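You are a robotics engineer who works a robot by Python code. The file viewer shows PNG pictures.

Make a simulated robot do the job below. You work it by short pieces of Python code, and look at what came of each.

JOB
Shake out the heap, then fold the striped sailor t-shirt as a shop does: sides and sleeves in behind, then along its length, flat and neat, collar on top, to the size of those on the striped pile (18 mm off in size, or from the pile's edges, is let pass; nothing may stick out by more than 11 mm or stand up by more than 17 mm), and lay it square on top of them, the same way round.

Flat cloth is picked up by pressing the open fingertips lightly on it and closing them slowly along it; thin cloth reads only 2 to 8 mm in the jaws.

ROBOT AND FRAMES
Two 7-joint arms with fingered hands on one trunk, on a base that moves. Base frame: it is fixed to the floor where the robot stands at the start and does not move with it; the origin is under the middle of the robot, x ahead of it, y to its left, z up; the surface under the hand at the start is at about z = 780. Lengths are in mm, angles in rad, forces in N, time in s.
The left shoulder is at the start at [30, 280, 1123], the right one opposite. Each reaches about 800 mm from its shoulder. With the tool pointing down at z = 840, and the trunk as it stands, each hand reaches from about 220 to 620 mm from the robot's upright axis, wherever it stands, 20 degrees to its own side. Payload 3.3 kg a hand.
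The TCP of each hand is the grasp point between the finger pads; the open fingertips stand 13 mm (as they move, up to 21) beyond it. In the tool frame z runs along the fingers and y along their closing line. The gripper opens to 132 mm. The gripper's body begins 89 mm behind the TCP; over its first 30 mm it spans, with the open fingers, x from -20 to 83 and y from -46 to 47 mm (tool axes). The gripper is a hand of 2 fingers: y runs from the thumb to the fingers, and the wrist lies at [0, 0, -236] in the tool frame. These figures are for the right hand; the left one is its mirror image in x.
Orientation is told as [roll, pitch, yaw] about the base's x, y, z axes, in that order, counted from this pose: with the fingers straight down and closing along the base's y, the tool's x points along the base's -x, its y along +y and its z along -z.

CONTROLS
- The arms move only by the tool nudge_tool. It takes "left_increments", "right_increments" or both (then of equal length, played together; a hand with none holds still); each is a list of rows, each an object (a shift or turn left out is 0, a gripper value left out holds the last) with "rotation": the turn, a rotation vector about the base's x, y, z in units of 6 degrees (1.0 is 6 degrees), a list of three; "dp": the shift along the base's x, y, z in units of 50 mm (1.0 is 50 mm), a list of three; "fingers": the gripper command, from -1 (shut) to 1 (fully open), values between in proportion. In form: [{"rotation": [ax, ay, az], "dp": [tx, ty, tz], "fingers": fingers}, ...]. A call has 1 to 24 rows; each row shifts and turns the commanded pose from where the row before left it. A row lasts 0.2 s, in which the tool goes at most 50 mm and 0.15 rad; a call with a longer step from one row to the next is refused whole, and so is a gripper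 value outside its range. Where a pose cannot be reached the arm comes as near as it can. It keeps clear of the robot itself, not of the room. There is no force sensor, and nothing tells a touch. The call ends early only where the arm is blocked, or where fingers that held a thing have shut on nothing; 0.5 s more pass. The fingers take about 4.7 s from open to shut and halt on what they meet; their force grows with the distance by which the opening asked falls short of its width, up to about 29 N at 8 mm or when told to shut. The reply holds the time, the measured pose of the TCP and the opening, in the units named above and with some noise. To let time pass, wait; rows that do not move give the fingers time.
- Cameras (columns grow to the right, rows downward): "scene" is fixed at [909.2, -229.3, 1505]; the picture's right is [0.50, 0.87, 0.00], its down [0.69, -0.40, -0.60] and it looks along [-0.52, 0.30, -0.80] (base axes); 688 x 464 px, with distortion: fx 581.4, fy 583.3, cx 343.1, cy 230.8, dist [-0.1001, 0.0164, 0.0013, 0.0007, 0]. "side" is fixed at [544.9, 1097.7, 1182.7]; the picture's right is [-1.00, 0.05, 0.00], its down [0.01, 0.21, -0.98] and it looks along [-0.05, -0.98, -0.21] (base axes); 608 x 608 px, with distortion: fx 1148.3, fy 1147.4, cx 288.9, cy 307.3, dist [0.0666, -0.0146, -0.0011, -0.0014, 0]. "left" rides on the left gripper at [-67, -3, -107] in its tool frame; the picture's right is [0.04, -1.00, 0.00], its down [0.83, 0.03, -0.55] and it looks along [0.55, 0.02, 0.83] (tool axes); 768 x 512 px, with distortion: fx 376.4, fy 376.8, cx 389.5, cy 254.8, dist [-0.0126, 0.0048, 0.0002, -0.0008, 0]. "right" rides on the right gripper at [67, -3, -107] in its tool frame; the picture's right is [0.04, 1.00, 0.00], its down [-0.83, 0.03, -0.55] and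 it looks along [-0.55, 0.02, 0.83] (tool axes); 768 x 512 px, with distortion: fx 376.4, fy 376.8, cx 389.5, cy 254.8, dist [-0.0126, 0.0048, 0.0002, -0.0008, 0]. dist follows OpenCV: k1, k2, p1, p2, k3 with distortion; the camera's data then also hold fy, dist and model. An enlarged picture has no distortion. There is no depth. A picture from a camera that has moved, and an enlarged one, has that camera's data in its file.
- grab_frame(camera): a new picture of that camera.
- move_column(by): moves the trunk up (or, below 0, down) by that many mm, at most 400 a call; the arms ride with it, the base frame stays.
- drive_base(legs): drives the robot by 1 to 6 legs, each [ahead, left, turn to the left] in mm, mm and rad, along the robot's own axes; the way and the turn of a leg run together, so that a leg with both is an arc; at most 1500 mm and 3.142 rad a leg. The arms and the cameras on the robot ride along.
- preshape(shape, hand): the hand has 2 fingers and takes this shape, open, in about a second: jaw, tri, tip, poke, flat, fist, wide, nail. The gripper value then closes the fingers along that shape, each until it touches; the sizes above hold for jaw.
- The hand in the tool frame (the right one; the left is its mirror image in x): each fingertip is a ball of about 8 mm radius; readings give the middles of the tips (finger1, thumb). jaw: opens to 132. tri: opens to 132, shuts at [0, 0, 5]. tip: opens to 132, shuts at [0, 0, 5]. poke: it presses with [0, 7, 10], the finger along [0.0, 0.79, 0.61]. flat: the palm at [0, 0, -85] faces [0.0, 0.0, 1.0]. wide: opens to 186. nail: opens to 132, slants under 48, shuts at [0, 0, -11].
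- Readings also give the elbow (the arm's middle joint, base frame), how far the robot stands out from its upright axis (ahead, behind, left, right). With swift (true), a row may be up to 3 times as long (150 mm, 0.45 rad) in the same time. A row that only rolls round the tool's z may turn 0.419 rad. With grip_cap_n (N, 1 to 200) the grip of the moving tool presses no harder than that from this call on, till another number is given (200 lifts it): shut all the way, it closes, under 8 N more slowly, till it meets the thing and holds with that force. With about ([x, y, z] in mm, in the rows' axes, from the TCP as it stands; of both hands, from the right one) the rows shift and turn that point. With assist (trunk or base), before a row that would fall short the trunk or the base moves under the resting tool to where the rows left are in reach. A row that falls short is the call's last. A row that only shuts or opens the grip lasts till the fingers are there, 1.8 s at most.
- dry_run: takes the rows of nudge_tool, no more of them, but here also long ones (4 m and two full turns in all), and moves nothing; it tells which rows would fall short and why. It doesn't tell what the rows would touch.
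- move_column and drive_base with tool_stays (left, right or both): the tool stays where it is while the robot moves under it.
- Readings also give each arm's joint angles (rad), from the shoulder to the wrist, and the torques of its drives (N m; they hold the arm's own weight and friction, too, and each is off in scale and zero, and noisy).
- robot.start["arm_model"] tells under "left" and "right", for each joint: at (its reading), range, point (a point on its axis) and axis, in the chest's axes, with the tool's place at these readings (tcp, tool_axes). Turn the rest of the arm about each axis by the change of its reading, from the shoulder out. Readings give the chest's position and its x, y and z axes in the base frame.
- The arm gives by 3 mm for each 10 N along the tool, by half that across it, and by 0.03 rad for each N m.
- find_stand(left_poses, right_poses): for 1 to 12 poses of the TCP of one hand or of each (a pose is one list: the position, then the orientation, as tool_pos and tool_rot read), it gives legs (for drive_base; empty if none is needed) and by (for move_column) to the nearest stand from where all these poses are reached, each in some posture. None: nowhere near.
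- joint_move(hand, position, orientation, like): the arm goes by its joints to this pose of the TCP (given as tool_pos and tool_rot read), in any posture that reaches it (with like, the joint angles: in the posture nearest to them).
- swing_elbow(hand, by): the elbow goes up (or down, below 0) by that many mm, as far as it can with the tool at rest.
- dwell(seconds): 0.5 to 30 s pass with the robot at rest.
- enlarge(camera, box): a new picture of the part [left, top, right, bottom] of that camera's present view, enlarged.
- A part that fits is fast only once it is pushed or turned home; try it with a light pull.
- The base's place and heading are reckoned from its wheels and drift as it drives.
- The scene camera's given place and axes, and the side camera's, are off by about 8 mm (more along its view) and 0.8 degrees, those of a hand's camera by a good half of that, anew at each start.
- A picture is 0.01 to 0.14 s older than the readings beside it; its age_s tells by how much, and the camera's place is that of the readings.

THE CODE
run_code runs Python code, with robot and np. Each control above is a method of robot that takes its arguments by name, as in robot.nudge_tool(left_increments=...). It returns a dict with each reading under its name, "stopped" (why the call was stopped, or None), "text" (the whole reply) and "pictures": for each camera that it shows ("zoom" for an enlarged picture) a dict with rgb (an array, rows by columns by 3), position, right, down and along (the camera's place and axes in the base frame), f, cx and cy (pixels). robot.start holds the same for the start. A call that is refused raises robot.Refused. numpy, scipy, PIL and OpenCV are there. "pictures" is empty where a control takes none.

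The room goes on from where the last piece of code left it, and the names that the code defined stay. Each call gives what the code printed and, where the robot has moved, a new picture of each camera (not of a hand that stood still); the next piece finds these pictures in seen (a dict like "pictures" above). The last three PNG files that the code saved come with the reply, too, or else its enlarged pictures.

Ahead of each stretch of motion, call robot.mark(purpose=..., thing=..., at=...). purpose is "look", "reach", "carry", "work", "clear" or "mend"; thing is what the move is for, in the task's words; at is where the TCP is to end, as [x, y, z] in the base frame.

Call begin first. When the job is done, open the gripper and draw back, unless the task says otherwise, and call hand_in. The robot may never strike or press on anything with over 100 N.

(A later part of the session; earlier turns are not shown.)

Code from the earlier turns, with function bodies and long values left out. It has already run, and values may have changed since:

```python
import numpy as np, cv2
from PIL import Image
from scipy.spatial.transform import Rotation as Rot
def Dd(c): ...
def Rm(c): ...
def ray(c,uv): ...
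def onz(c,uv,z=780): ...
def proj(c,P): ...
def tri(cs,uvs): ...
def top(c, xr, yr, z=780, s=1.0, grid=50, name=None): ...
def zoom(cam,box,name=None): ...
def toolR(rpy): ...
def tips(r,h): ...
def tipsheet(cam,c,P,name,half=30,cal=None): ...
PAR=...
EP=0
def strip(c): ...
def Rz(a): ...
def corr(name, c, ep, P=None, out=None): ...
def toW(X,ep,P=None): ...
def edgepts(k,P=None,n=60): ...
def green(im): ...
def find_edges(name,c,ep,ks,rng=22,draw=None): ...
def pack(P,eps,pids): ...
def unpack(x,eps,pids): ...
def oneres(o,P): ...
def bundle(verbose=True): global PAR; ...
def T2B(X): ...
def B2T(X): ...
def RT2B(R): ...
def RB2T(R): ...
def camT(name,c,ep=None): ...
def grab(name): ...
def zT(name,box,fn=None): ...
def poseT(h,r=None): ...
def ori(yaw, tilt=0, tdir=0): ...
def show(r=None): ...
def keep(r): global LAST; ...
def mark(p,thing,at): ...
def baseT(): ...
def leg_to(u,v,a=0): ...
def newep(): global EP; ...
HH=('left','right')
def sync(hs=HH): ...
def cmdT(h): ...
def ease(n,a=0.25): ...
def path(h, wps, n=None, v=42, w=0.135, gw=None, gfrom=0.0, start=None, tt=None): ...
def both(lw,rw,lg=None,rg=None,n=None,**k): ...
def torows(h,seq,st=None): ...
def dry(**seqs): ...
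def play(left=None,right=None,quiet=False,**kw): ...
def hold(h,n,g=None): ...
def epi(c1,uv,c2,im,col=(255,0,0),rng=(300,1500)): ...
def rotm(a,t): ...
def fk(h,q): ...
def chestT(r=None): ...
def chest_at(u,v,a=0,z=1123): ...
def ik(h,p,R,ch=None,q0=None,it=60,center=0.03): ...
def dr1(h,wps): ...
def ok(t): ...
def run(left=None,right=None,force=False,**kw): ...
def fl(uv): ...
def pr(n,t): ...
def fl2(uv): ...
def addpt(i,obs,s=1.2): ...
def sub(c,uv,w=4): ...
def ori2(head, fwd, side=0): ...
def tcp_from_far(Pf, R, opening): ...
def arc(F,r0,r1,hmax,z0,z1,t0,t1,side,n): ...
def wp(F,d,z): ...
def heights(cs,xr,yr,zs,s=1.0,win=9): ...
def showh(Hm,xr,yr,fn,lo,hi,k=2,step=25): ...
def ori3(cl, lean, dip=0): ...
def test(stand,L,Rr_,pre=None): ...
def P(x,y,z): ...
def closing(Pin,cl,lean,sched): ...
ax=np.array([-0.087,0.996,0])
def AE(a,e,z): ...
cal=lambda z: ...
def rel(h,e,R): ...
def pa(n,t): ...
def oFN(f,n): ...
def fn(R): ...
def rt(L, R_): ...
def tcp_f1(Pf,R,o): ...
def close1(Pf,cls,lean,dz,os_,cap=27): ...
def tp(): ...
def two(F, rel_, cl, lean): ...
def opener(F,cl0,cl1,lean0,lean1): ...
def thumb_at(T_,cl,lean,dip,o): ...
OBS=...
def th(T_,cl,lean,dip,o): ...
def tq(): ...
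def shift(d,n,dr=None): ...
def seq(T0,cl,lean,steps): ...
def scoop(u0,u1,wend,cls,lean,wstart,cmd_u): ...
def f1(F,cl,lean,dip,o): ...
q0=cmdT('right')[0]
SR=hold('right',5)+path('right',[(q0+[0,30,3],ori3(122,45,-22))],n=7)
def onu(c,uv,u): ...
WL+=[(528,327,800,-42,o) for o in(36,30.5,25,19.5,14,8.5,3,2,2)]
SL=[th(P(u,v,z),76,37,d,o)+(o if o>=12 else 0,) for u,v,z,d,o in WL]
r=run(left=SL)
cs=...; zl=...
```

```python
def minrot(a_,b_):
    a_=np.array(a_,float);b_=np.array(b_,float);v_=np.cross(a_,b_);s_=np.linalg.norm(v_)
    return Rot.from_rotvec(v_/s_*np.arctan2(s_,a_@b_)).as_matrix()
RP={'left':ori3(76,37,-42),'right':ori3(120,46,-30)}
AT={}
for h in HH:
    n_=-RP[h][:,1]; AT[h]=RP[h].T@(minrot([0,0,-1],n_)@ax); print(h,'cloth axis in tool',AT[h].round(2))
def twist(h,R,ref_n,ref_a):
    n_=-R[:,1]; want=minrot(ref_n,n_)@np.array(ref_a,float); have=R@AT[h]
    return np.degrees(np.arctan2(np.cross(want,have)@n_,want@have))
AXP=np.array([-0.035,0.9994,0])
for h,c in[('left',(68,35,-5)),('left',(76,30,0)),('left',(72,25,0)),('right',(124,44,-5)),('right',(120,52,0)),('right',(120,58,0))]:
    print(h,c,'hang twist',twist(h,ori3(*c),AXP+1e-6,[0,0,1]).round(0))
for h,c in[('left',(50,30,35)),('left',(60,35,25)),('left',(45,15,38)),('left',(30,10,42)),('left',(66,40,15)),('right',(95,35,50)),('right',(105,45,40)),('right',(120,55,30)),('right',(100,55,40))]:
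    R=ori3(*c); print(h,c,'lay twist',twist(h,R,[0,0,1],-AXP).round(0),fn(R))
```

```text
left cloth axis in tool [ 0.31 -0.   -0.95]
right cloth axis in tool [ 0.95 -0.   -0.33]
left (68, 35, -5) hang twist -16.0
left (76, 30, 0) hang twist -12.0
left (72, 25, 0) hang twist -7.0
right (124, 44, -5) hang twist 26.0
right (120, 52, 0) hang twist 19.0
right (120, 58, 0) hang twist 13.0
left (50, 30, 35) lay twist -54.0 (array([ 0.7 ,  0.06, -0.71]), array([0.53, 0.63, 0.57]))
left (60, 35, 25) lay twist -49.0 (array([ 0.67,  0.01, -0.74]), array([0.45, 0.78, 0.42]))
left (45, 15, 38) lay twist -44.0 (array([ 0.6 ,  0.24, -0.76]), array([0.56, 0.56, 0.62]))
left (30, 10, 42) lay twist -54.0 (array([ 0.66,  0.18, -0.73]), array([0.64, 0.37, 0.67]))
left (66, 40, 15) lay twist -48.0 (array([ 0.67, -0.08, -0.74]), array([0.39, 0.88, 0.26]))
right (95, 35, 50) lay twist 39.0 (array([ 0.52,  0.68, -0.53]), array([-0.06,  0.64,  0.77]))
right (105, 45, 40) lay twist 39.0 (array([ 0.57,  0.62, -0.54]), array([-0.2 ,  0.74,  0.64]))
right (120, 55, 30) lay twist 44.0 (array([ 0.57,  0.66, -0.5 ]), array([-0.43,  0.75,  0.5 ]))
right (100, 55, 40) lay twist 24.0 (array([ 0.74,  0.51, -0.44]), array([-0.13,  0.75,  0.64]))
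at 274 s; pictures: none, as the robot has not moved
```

```python
ELP=np.array([0.9994,0.035,0])
def pinchpt(h,R=None,p=None):
    p_,R_=cmdT(h); R=R_ if R is None else R; p=p_ if p is None else p
    return p+R[:,2]*2.0-R[:,1]*1.2
def at(pt,R): return (np.array(pt,float)-R[:,2]*2.0+R[:,1]*1.2,R)
def pair(c,RL,RR_,gap=138,dzr=4,dvr=0,e=ELP):
    c=np.array(c,float); return at(c-e*gap/2-[0,dvr/2,dzr/2],RL),at(c+e*gap/2+[0,dvr/2,dzr/2],RR_)
print(pinchpt('left').round(1),pinchpt('right').round(1))
HL=ori3(70,26,-4);HR=ori3(122,54,-2)
Wp=[pair((593,308,870),ori3(74,33,-30),ori3(122,48,-16),dzr=0),pair((585,298,950),ori3(72,29,-14),ori3(122,51,-8),dzr=3),pair((577,312,1025),ori3(71,27,-6),ori3(122,53,-3)),pair((572,352,1076),HL,HR)]
S=both([w[0] for w in Wp],[w[1] for w in Wp],v=20)
print(len(S['left']))
mark('carry','striped sailor t-shirt',P(552,-1008,858))
r=run(**S)
if r is not None:
    tq(); zT('side',(120,100,480,608),'z1.png'); zT('scene',(430,0,687,260),'z2.png')
```

```text
[525.2 323.4 807. ] [663.3 328.2 803.2]
18
t 278.5 stopped None base [12.5, 293.6, 0.226] chestT [  92.  292. 1118.]
  left [ 502.9  351.  1075.4] rpy [  4.8  25.9 162.3] w 14.1 [[-0.1, 7.2, 0.8], [0.1, -12.8, 2.1]] q [2.487, 0.222, -1.775, 1.751, -1.161, 0.415, 1.33] elb [ 301.  608. 1335.]
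  right [ 640.7  353.3 1079.3] rpy [   3.9   54.1 -144.8] w 14.4 [[-0.5, 7.5, 0.9], [-0.5, -10.4, 2.2]] q [2.011, 0.014, -1.489, 1.342, -1.089, -0.34, -2.405] elb [ 377.   35. 1230.]
  err left [ 1.   2.1 -0.5]
  err right [0.5 0.8 0.1]
left [[500.7, 344.1, 1075.2], [508.1, 362.5, 1072.6]]
right [[645.1, 347.2, 1078.7], [636.5, 362.9, 1077.2]]
at 279 s; pictures: scene, right, left, side, z1.png, z2.png
```

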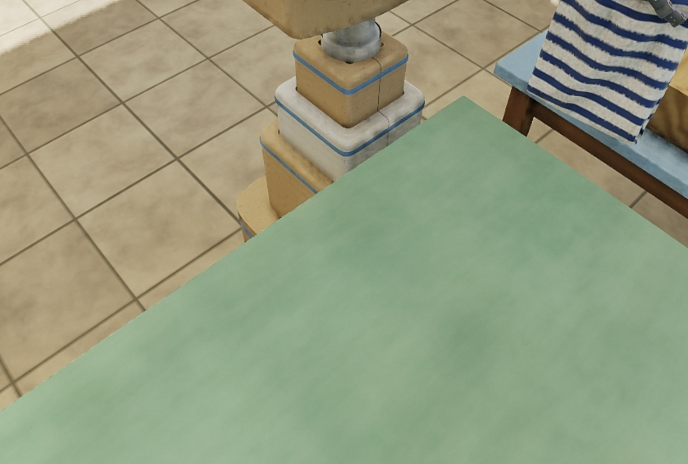

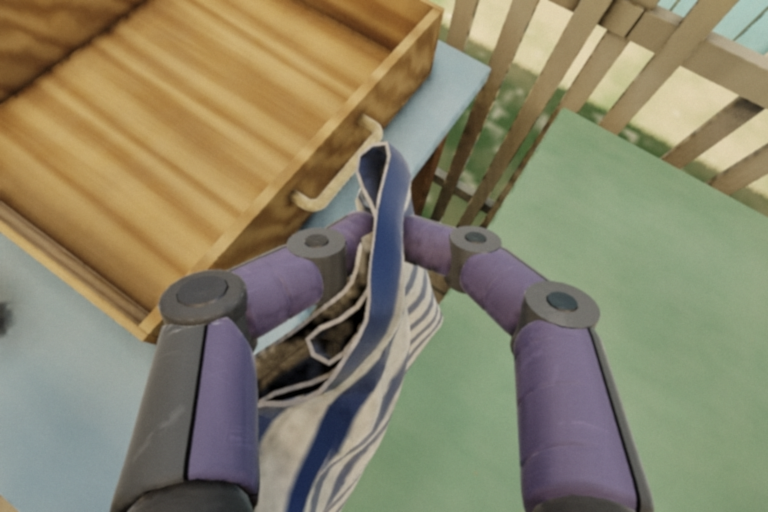

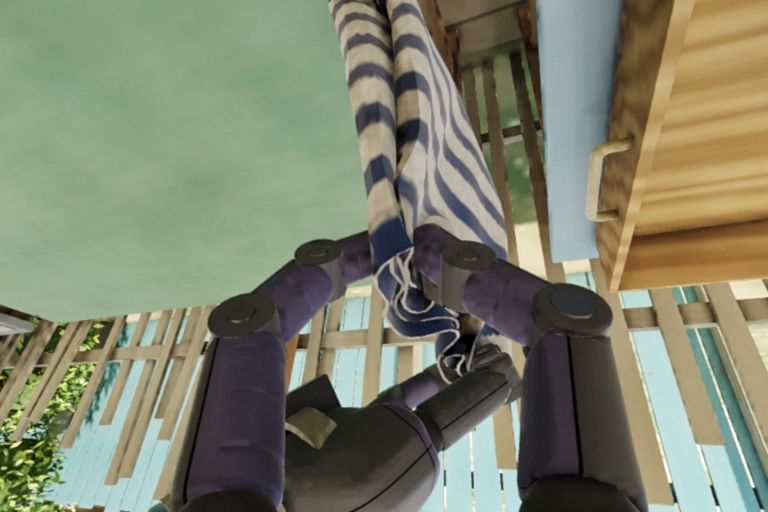

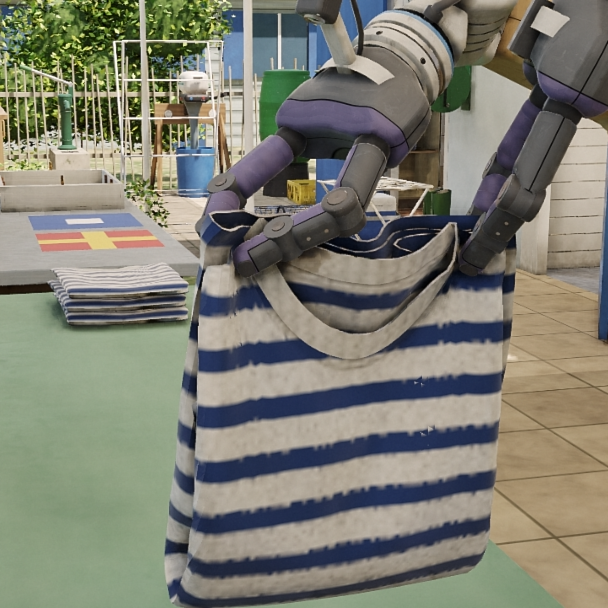

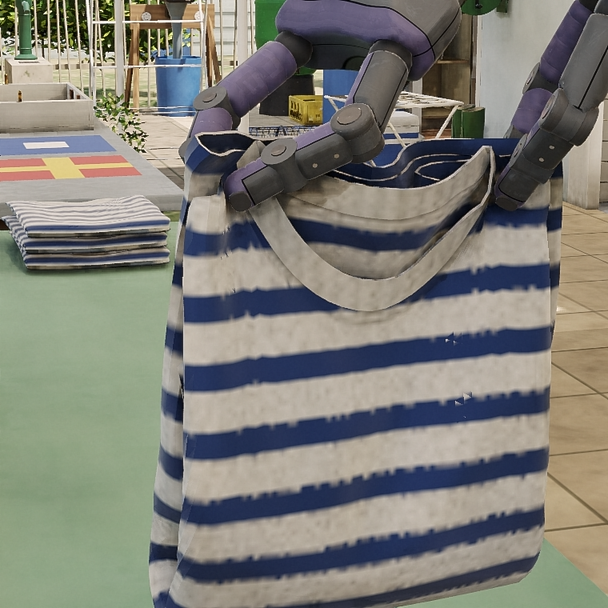

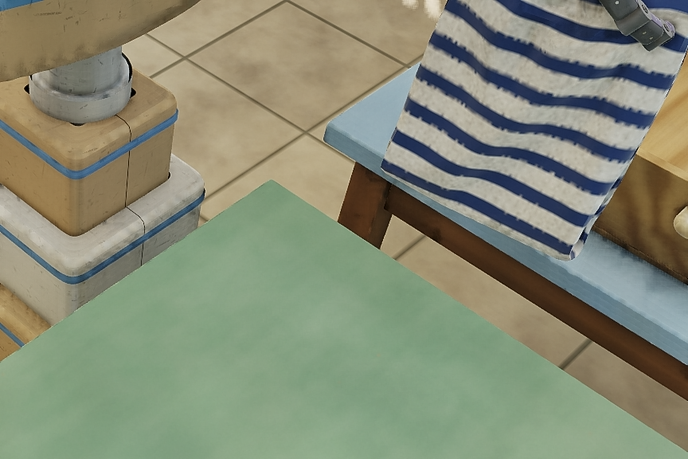

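```python
cd=grab('side')
def front(c,ur,zr_,v0,s=2.4,name=None):
    us=np.arange(ur[1],ur[0],-1/s); zs=np.arange(zr_[1],zr_[0],-1/s); Z_,U_=np.meshgrid(zs,us,indexing='ij')
    uv=proj(c,np.c_[U_.ravel(),v0+0.035*(U_.ravel()-572),Z_.ravel()]).astype(np.float32)
    im=cv2.remap(np.ascontiguousarray(c['rgb']),uv[:,0].reshape(U_.shape),uv[:,1].reshape(U_.shape),cv2.INTER_CUBIC); ov=im.copy()
    for z_ in range(int(np.ceil(zr_[0]/20))*20,int(zr_[1]),20):
        r_=int((zr_[1]-z_)*s); cv2.line(ov,(0,r_),(im.shape[1],r_),(255,0,0),1)
    for u_ in range(int(np.ceil(ur[0]/20))*20,int(ur[1]),20):
        q_=int((ur[1]-u_)*s); cv2.line(ov,(q_,0),(q_,im.shape[0]),(255,0,0),1)
    im=cv2.addWeighted(ov,0.3,im,0.7,0)
    for z_ in range(int(np.ceil(zr_[0]/20))*20,int(zr_[1]),20): cv2.putText(im,str(z_),(2,int((zr_[1]-z_)*s)-2),0,0.4,(255,0,0),1)
    for u_ in range(int(np.ceil(ur[0]/20))*20,int(ur[1]),20): cv2.putText(im,str(u_),(int((ur[1]-u_)*s)+1,12),0,0.35,(255,0,0),1)
    if name: Image.fromarray(im).save(name)
    return im
front(cd,(450,710),(830,1130),360,s=3,name='f.png')
cs=grab('scene')
pa('near bottom',tri([cd,cs],[(480,562),(527,94)])); pa('far bottom',tri([cd,cs],[(170,600),(637,143)]))
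zT('side',(180,190,330,340),'z1.png'); zT('side',(390,190,540,340),'z2.png');
```

```text
near bottom            [479.7 312.9 864.1] a 270.0 e 505.0 [6.6 6.6]
far bottom             [676.1 333.6 878.2] a 273.5 e 702.4 [0.1 0.1]
at 284 s; pictures: f.png, z1.png, z2.png
```

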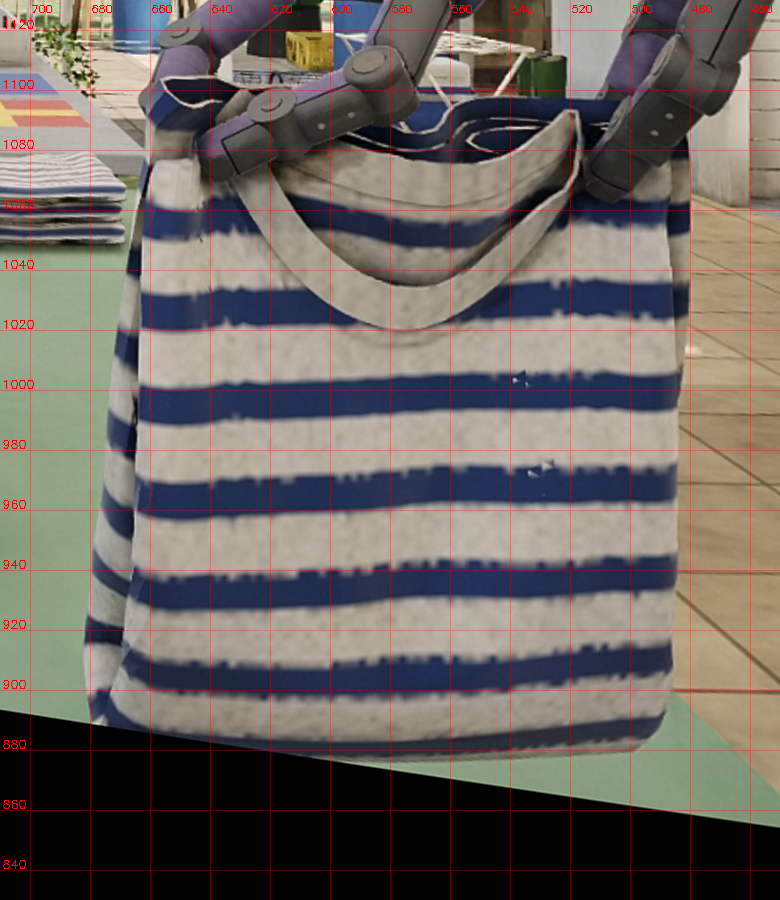

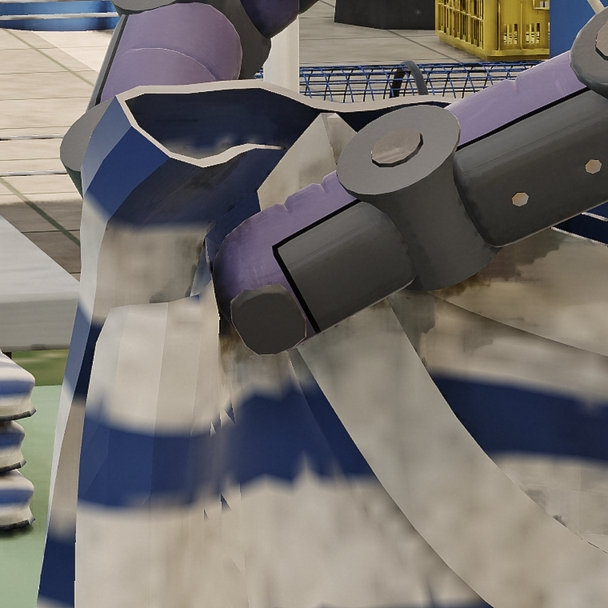

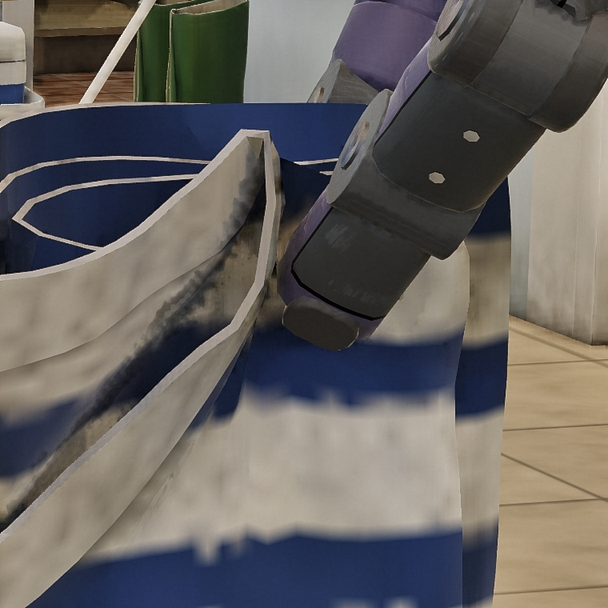

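```python
cd=grab('side'); cs=zT('scene',(510,50,670,160),'z1.png'); zd=zT('side',(150,500,510,608),'z2.png'); zl=zT('left',(290,0,520,150),'z3.png')
print(robot.grab_frame(camera='side')['text'][:200])
```

```text
taken
at 285 s; pictures: z1.png, z2.png, z3.png
```

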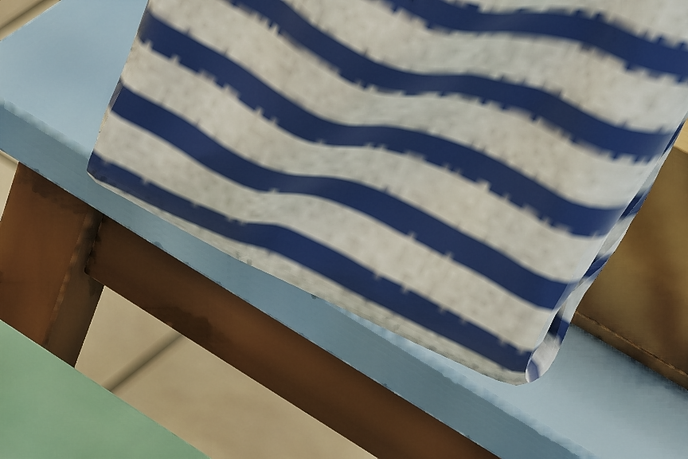

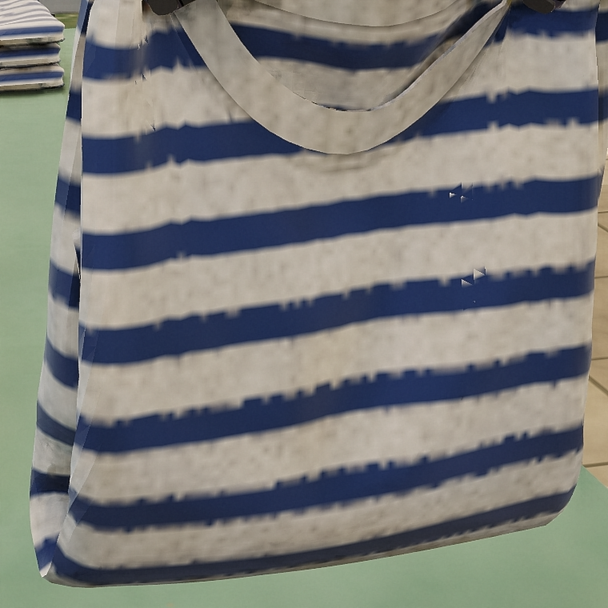

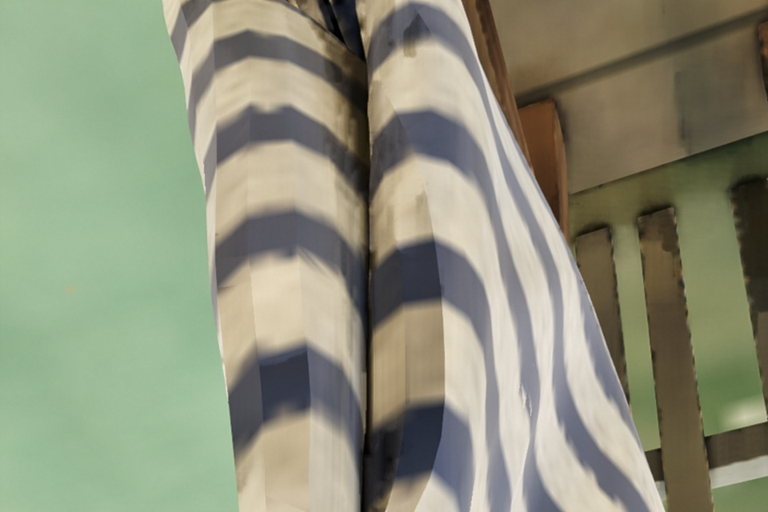

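```python
pa('far bottom',tri([zd,cs],[(45,582),(527,384)]))
pa('far stripe on rim',tri([zd,cs],[(48,555),(556,333)]))
for v_ in(330,345,360):
    d=ray(cs,[(88,172)])[0];p=np.array(cs['position']); print('near corner if v=',v_,(p+d*(v_-p[1])/d[1]).round(1))
    d=ray(zd,[(548,524),(300,565),(60,587)]);p=np.array(zd['position']); print('  side bottom',(p+d*((v_-p[1])/d[:,1])[:,None]).round(1).tolist())
# the pile as the side camera sees it
zT('side',(35,250,205,340),'z1.png');
```

```text
far bottom             [673.7 339.7 872.7] a 279.7 e 700.6 [0.1 0.1]
far stripe on rim      [672.6 351.9 889. ] a 291.9 e 700.6 [1.9 1.9]
near corner if v= 330 [477.9 330.  857.9]
  side bottom [[485.3, 330.0, 865.4], [580.7, 330.0, 861.8], [666.9, 330.0, 865.1]]
near corner if v= 345 [470.8 345.  845. ]
  side bottom [[492.5, 345.0, 873.2], [585.4, 345.0, 869.7], [669.5, 345.0, 872.9]]
near corner if v= 360 [463.8 360.  832.2]
  side bottom [[499.6, 360.0, 881.0], [590.2, 360.0, 877.6], [672.1, 360.0, 880.8]]
at 285 s; pictures: z1.png
```

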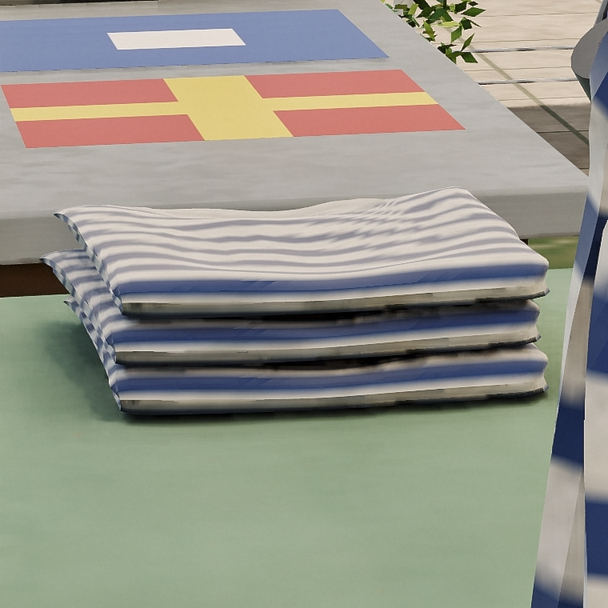

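```python
r=keep(robot.drive_base(legs=[leg_to(48,-836)])); newep(); sync(); show(); print(r['stopped'],baseT())
tq()
```

```text
t 290.6 stopped None base [231.0, -799.3, 0.238] chestT [  61. -820. 1118.]
  left [ 471.1 -756.6 1075.3] rpy [  4.9  25.9 163. ] w 14.1 [[0.1, 6.1, 0.7], [0.1, -12.8, 2.1]] q [2.487, 0.222, -1.773, 1.751, -1.159, 0.415, 1.333] elb [ 266. -501. 1335.]
  right [ 609.2 -752.5 1079.2] rpy [   3.3   53.8 -144.8] w 14.4 [[-0.5, 7.5, 0.9], [-0.5, -10.4, 2.2]] q [2.011, 0.016, -1.487, 1.335, -1.089, -0.332, -2.407] elb [  348. -1075.  1230.]
None [ 4.38371304e+01 -8.26023676e+02  1.04729038e-02]
left [[469.5, -762.5, 1075.2], [476.2, -745.0, 1072.5]]
right [[613.6, -758.6, 1078.5], [604.9, -742.9, 1077.1]]
at 291 s; pictures: scene, right, left, side
```

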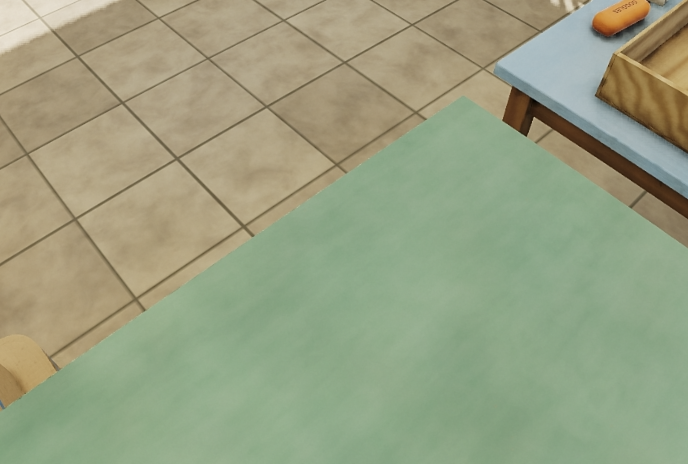

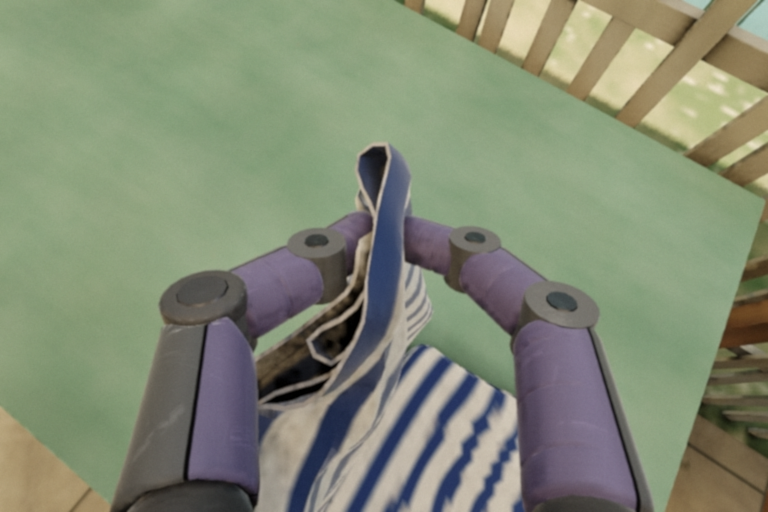

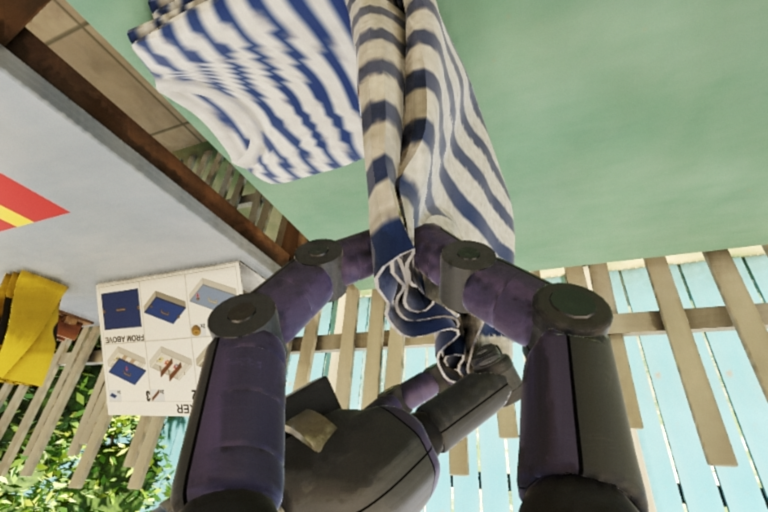

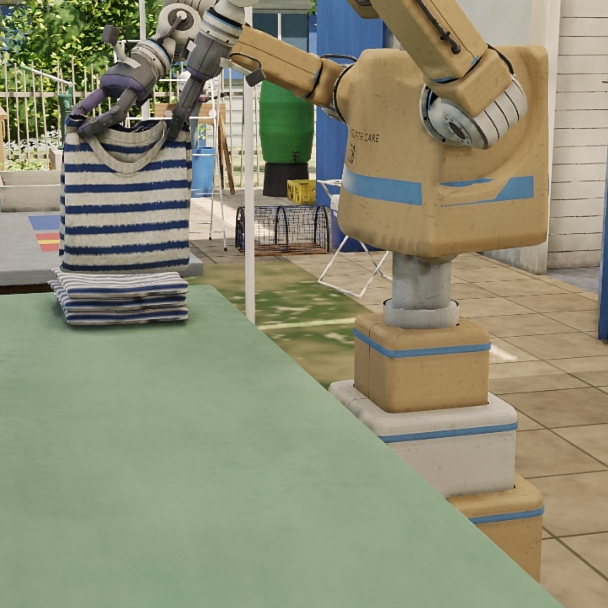

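```python
ims=[];NEW=[]
for n in HH:
    c=grab(n); d=c['rgb'].copy()
    o=find_edges(n,c['raw'],EP,['near','far','right'],rng=20,draw=d); NEW+=o; ims.append(d); print(n,[(x['k'],len(x['uv'])) for x in o])
Image.fromarray(np.hstack(ims)).save('e.png')
for o in NEW:
    c=camT(o['cam'],o['c']); X=onz(c,o['uv'],779); print(o['cam'],o['k'],X[::max(1,len(X)//6),:2].round(0).tolist())
print(PAR['table'].round(2))
zl=zT('left',(110,0,410,200),'z1.png'); zr=zT('right',(300,330,573,511),'z2.png')
```

```text
left [('far', 18), ('right', 19)]
right [('near', 6), ('far', 19), ('right', 26)]
left far [[1049.0, -736.0], [1065.0, -669.0], [1068.0, -602.0], [1065.0, -535.0], [1066.0, -468.0], [1070.0, -399.0]]
left right [[436.0, -1086.0], [726.0, -1088.0], [759.0, -1087.0], [792.0, -1087.0], [825.0, -1087.0], [851.0, -1076.0], [861.0, -1045.0]]
right near [[355.0, -623.0], [356.0, -600.0], [356.0, -578.0], [356.0, -556.0], [356.0, -533.0], [356.0, -511.0]]
right far [[1073.0, -1053.0], [1071.0, -985.0], [1080.0, -850.0], [1070.0, -760.0], [1070.0, -692.0], [1071.0, -624.0], [1085.0, -554.0]]
right right [[657.0, -1084.0], [702.0, -1085.0], [746.0, -1085.0], [812.0, -1085.0], [857.0, -1085.0], [901.0, -1085.0], [956.0, -1084.0]]
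[ 7.78650e+02  2.20000e-01  3.62470e+02  3.12290e+02  1.07551e+03
 -1.08268e+03]
at 293 s; pictures: e.png, z1.png, z2.png
```

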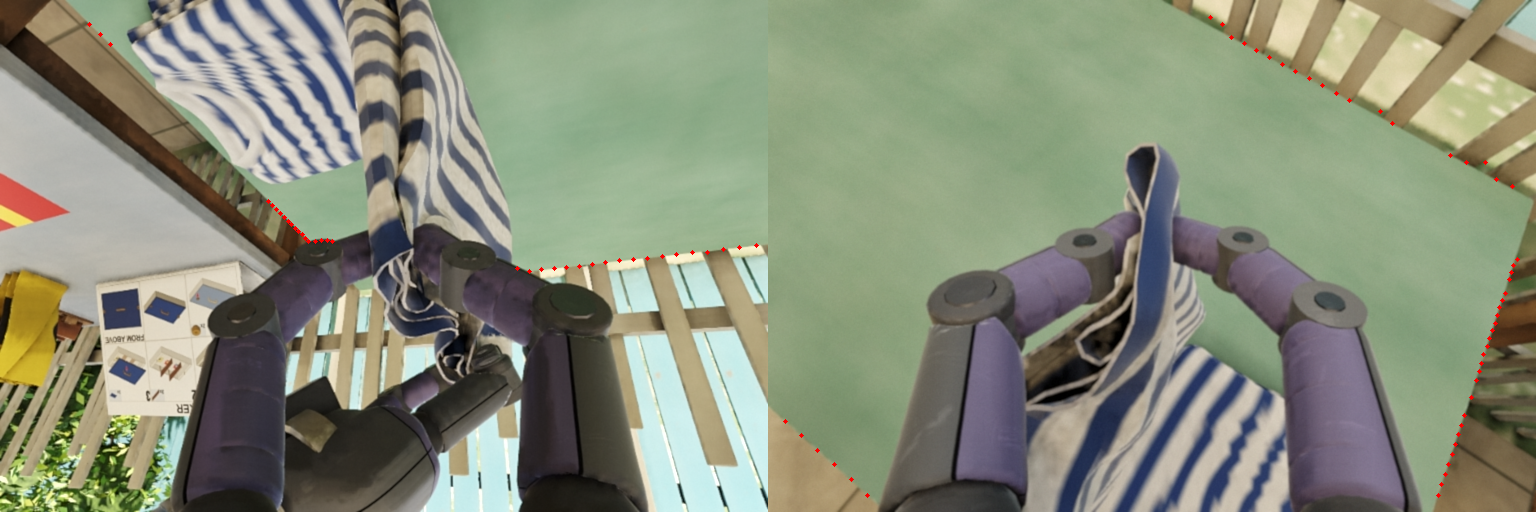

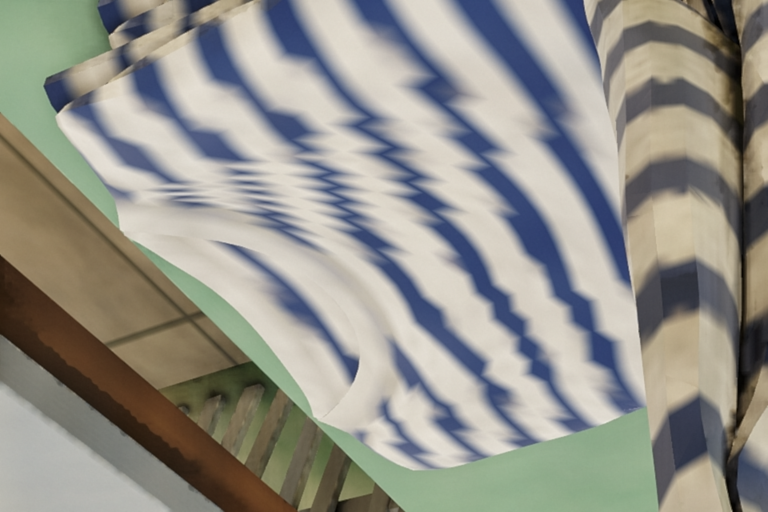

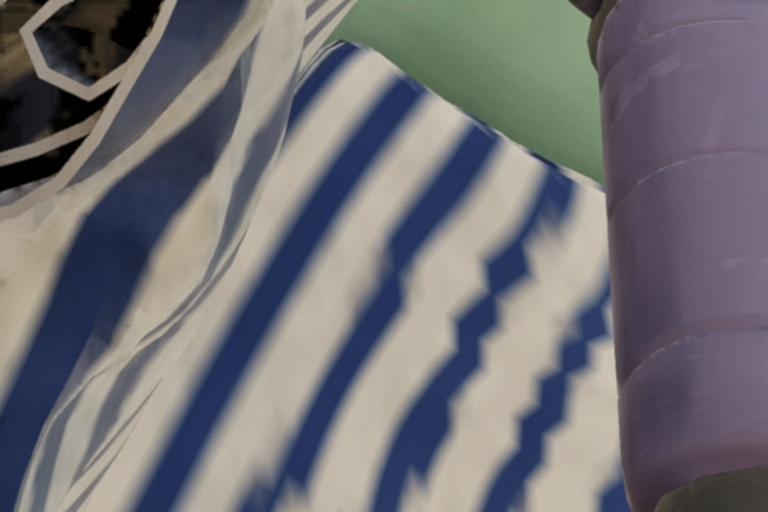

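```python
for o in NEW:
    c=camT(o['cam'],o['c']); X=onz(c,o['uv'],779); val=X[:,1] if o['k']=='right' else X[:,0]
    m=np.abs(val-np.median(val))<(2.5 if o['k']!='far' else 4); o['uv']=o['uv'][m]
OBS+=NEW; bundle(False); print({e:v.round(4) for e,v in PAR['ep'].items() if e>7}, PAR['table'].round(3))
print([(o['cam'],o['k'],round(float(np.sqrt((oneres(o,PAR)**2).mean())),2)) for o in OBS if o['ep']==EP])
print(baseT()); tq()
zl=zT('left',(110,0,410,200)); zr=zT('right',(300,330,573,511)); zd=zT('side',(35,250,205,340)); cl_=grab('left'); cr_=grab('right')
for nm,uv in[('near shoulder',(57,118)),('near hem',(46,80)),('near collar',(124,235)),('far collar',(315,420)),('far shoulder',(415,470)),('far side',(640,408)),('near side',(245,3))]:
    print(nm,onz(zl,[uv],834)[0].round(1),onz(zl,[uv],826)[0].round(1))
for nm,uv in[('far fold corner',(343,41)),('far side',(600,187))]:
    print(nm,onz(zr,[uv],834)[0].round(1),onz(zr,[uv],826)[0].round(1))
a_=top(cl_,(420,700),(-1090,-740),z=834,s=2.2); b_=top(cr_,(420,700),(-1090,-740),z=834,s=2.2)
Image.fromarray(np.hstack([a_,b_])).save('t.png')
zd2=zT('side',(35,90,235,340),'z1.png')
```

```text
{8: array([ 2.6031e+00,  5.4483e+00, -4.1000e-03]), 9: array([ 5.8582e+00,  8.0574e+00, -5.2000e-03])} [ 7.793230e+02  2.240000e-01  3.626870e+02  3.113600e+02  1.075825e+03
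 -1.084671e+03]
[('left', 'far', 0.29), ('left', 'right', 0.38), ('right', 'near', 0.15), ('right', 'far', 0.33), ('right', 'right', 0.22)]
[ 5.07578959e+01 -8.24331593e+02  8.67497407e-03]
left [[476.5, -761.6, 1075.2], [483.3, -744.1, 1072.5]]
right [[620.7, -757.9, 1078.5], [612.0, -742.3, 1077.1]]
near shoulder [  458.3 -1011.2   834. ] [  460.6 -1018.8   826. ]
near hem [  447.8 -1002.6   834. ] [  449.8 -1010.1   826. ]
near collar [  500.5 -1028.9   834. ] [  503.9 -1037.    826. ]
far collar [  605.4 -1027.6   834. ] [  611.5 -1035.7   826. ]
far shoulder [  649.9 -1003.1   834. ] [  657.1 -1010.6   826. ]
far side [ 645.7 -876.6  834. ] [ 652.8 -880.8  826. ]
near side [ 452.2 -920.2  834. ] [ 454.4 -925.5  826. ]
far fold corner [ 637.4 -794.1  834. ] [ 638.8 -794.5  826. ]
far side [ 645.6 -889.7  834. ] [ 647.3 -892.3  826. ]
at 293 s; pictures: t.png, z1.png
```

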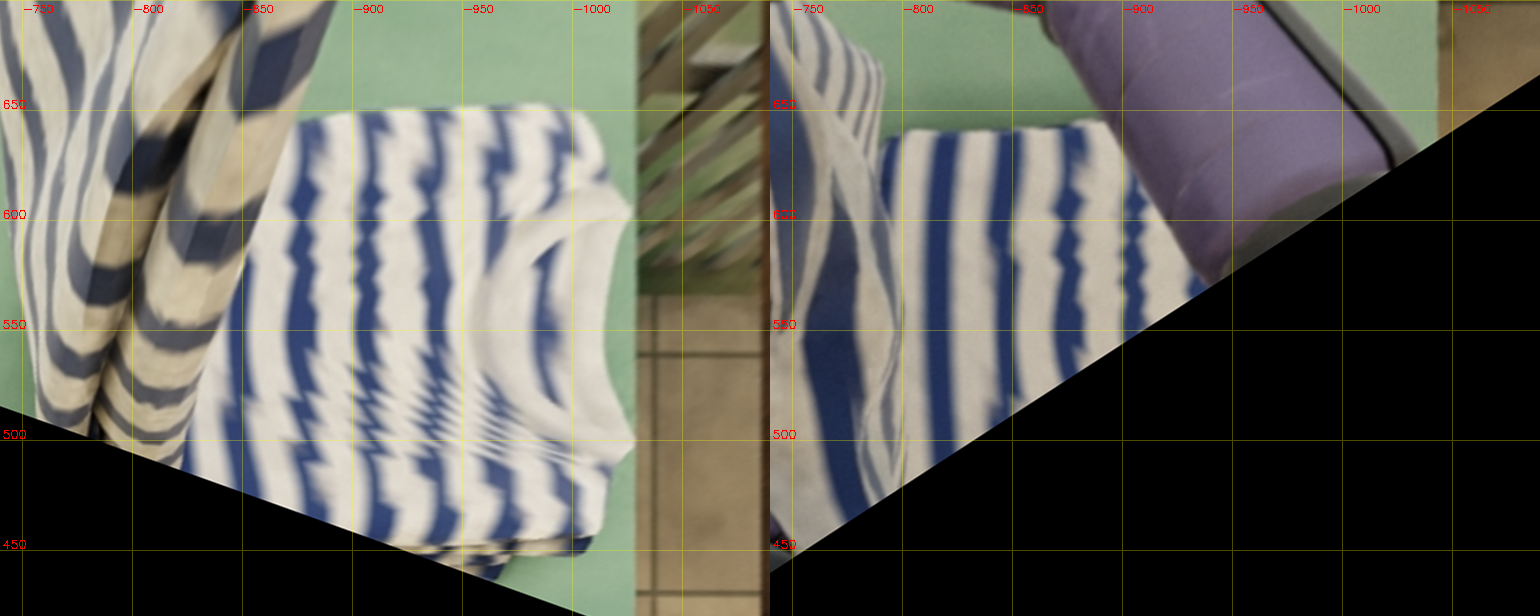

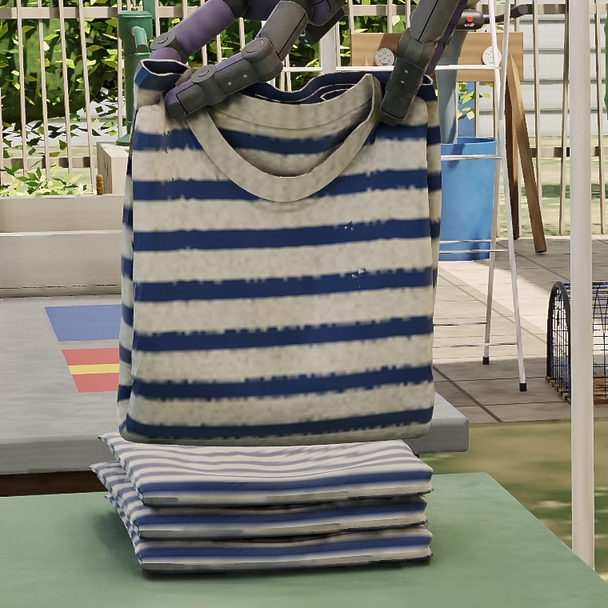

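```python
zr2=zT('right',(380,250,470,370),'z1.png')
cr_=grab('right')
pa('far bottom',tri([zd2,cr_],[(120,430),(431,312)]))
def onv(c,uvs,v_):
    d=ray(c,uvs);p=np.array(c['position']); return p+d*((v_-p[1])/d[:,1])[:,None]
print(onv(zd2,[(118,420),(128,440),(280,445),(425,436),(434,400)],-770).round(1))
print('pile fold',onv(zd2,[(142,495),(280,478),(432,475),(142,565),(432,550)],-794).round(1))
print('pinch',pinchpt('left').round(1),pinchpt('right').round(1))
zT('left',(320,0,470,100),'z2.png');
```

```text
far bottom             [ 654.2 -782.8  876.5] a -836.6 e 583.5 [2.8 2.8]
[[ 653.3 -770.   884.2]
 [ 647.9 -770.   871.6]
 [ 555.6 -770.   863.9]
 [ 464.7 -770.   865.1]
 [ 458.5 -770.   887.7]]
pile fold [[ 639.  -794.   832.1]
 [ 553.1 -794.   838.4]
 [ 456.3 -794.   835.2]
 [ 640.8 -794.   787.6]
 [ 457.3 -794.   786.2]]
pinch [ 479.3 -755.  1073.4] [ 617.  -749.9 1078. ]
at 293 s; pictures: z1.png, z2.png
```

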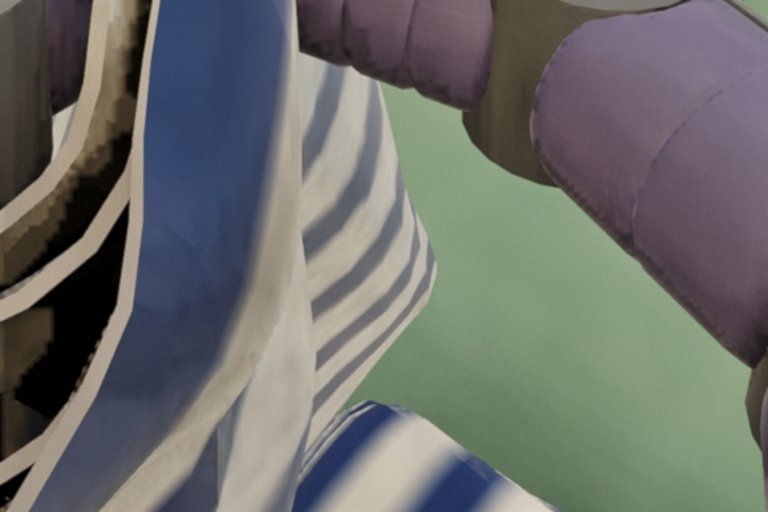

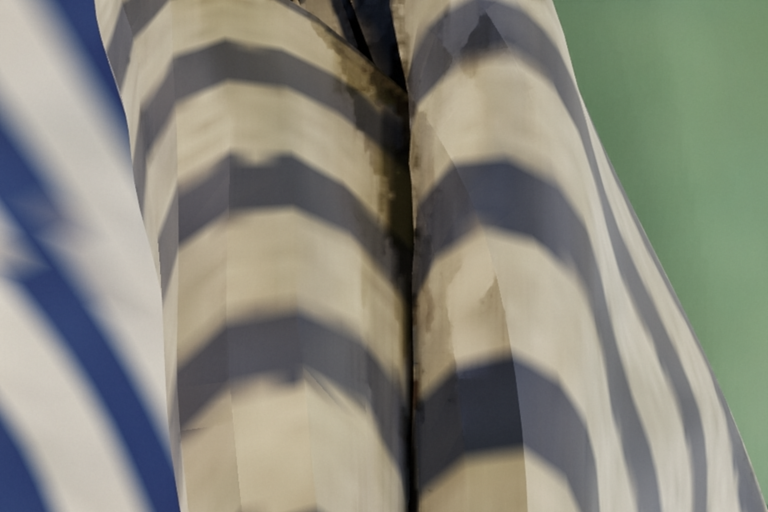

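```python
def lay(v,z,RL,RR_,f):
    uc=540+(551.5-540)*np.clip((-757-v)/240,0,1)
    return pair((uc,v,z),RL,RR_,dzr=4*(1-f),dvr=-4*f)
for vend,zend,oe in[(-915,953,(62,28,-6)),(-905,962,(60,30,-8)),(-893,974,(60,30,-8))]:
    Wp=[lay(-757,1053,HL,HR,0),lay(-790,1041,ori3(68,26,-4),ori3(120,54,1),0.1),lay(-826,1026,ori3(66,26,-4),ori3(118,54,4),0.2),lay(-866,998,ori3(63,27,-5),ori3(116,55,7),0.3),lay(vend,zend,ori3(*oe),ori3(114,55,10),0.5)]
    S=both([w[0] for w in Wp],[w[1] for w in Wp],v=14)
    t=dry(**S); print(vend,len(S['left']),t[:250])
    if ok(t): break
b=baseT()
e1=Wp[-1]
for stand in[(100,-1000),(100,-985),(85,-1000)]:
    F_=lay(-993,868,ori3(72,22,15),ori3(108,58,30),1)
    print(stand,test(stand,[e1[0],F_[0]],[e1[1],F_[1]])[:300])
```

```text
-915 19 every row is in reach
left fingertips at the last pose, as now bent (base frame): [[666.0, -798.0, 954.0], [671.0, -781.0, 951.0]]
right fingertips at the last pose, as now bent (base frame): [[806.0, -765.0, 953.0], [797.0, -751.0, 955.0]]
(100, -1000) left hand would fall short: row 2 (row 2: the arm would meet the robot's body; short by 29.0 mm and 0.105 rad; the last pose is in reach with the trunk moved by 100.0 mm; with assist the robot looks for a place from which the rows
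(100, -985) left hand would fall short: row 2 (row 2: the arm would meet the robot's body; short by 36.0 mm and 0.14 rad; no clear posture reaches the last pose from here; it does with the base -71.0 mm ahead and -71.0 to the left; it does wi
(85, -1000) left hand would fall short: row 2 (row 2: the arm would meet the robot's body; short by 26.0 mm and 0.105 rad; the last pose is in reach with the trunk moved by 100.0 mm; with assist the robot looks for a place from which the rows
at 293 s; pictures: scene, side
```

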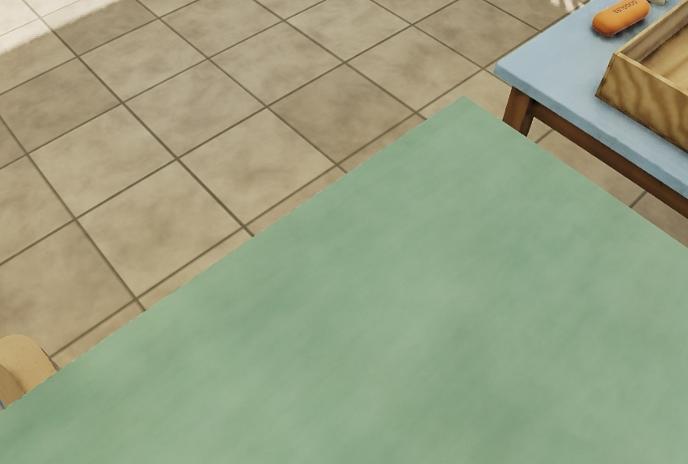

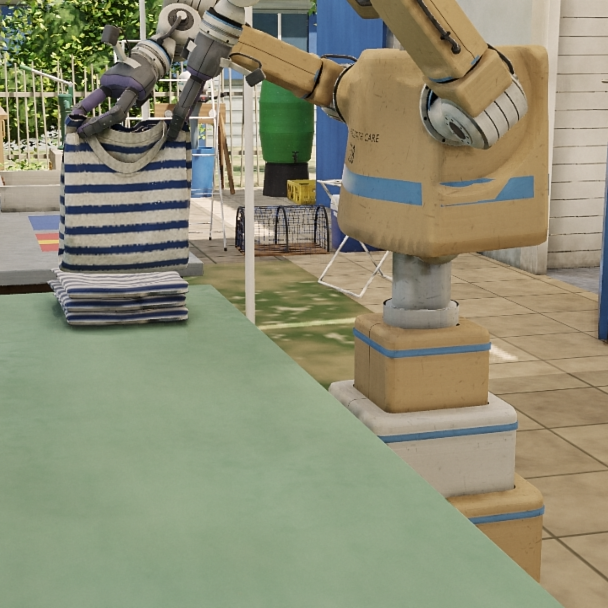

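```python
r=run(**S)
if r is not None:
    tq(); zd=zT('side',(25,170,205,340),'z1.png')
```

```text
t 298.1 stopped None base [231.0, -799.0, 0.238] chestT [  68. -820. 1118.]
  left [ 477.5 -917.2  954.4] rpy [  6.8  27.6 155.3] w 14.1 [[-0.5, 7.5, 1.8], [0.1, -12.8, 2.1]] q [2.171, -0.222, -1.799, 1.47, -1.016, 0.124, 1.337] elb [ 323. -628. 1257.]
  right [ 615.9 -916.1  955.1] rpy [ -17.1   53.9 -169.6] w 14.4 [[-0.5, 7.5, 0.9], [-0.6, -11.6, 2.4]] q [1.663, 0.625, -1.539, 1.876, -0.798, -0.543, -2.436] elb [  339. -1244.  1129.]
  err left [ 0.2 -0.3  0.5]
  err right [ 0.3 -0.6  0.2]
left [[474.3, -924.1, 953.4], [484.3, -906.6, 951.3]]
right [[619.3, -922.5, 952.9], [612.5, -904.7, 955.3]]
at 298 s; pictures: scene, right, left, side, z1.png
```

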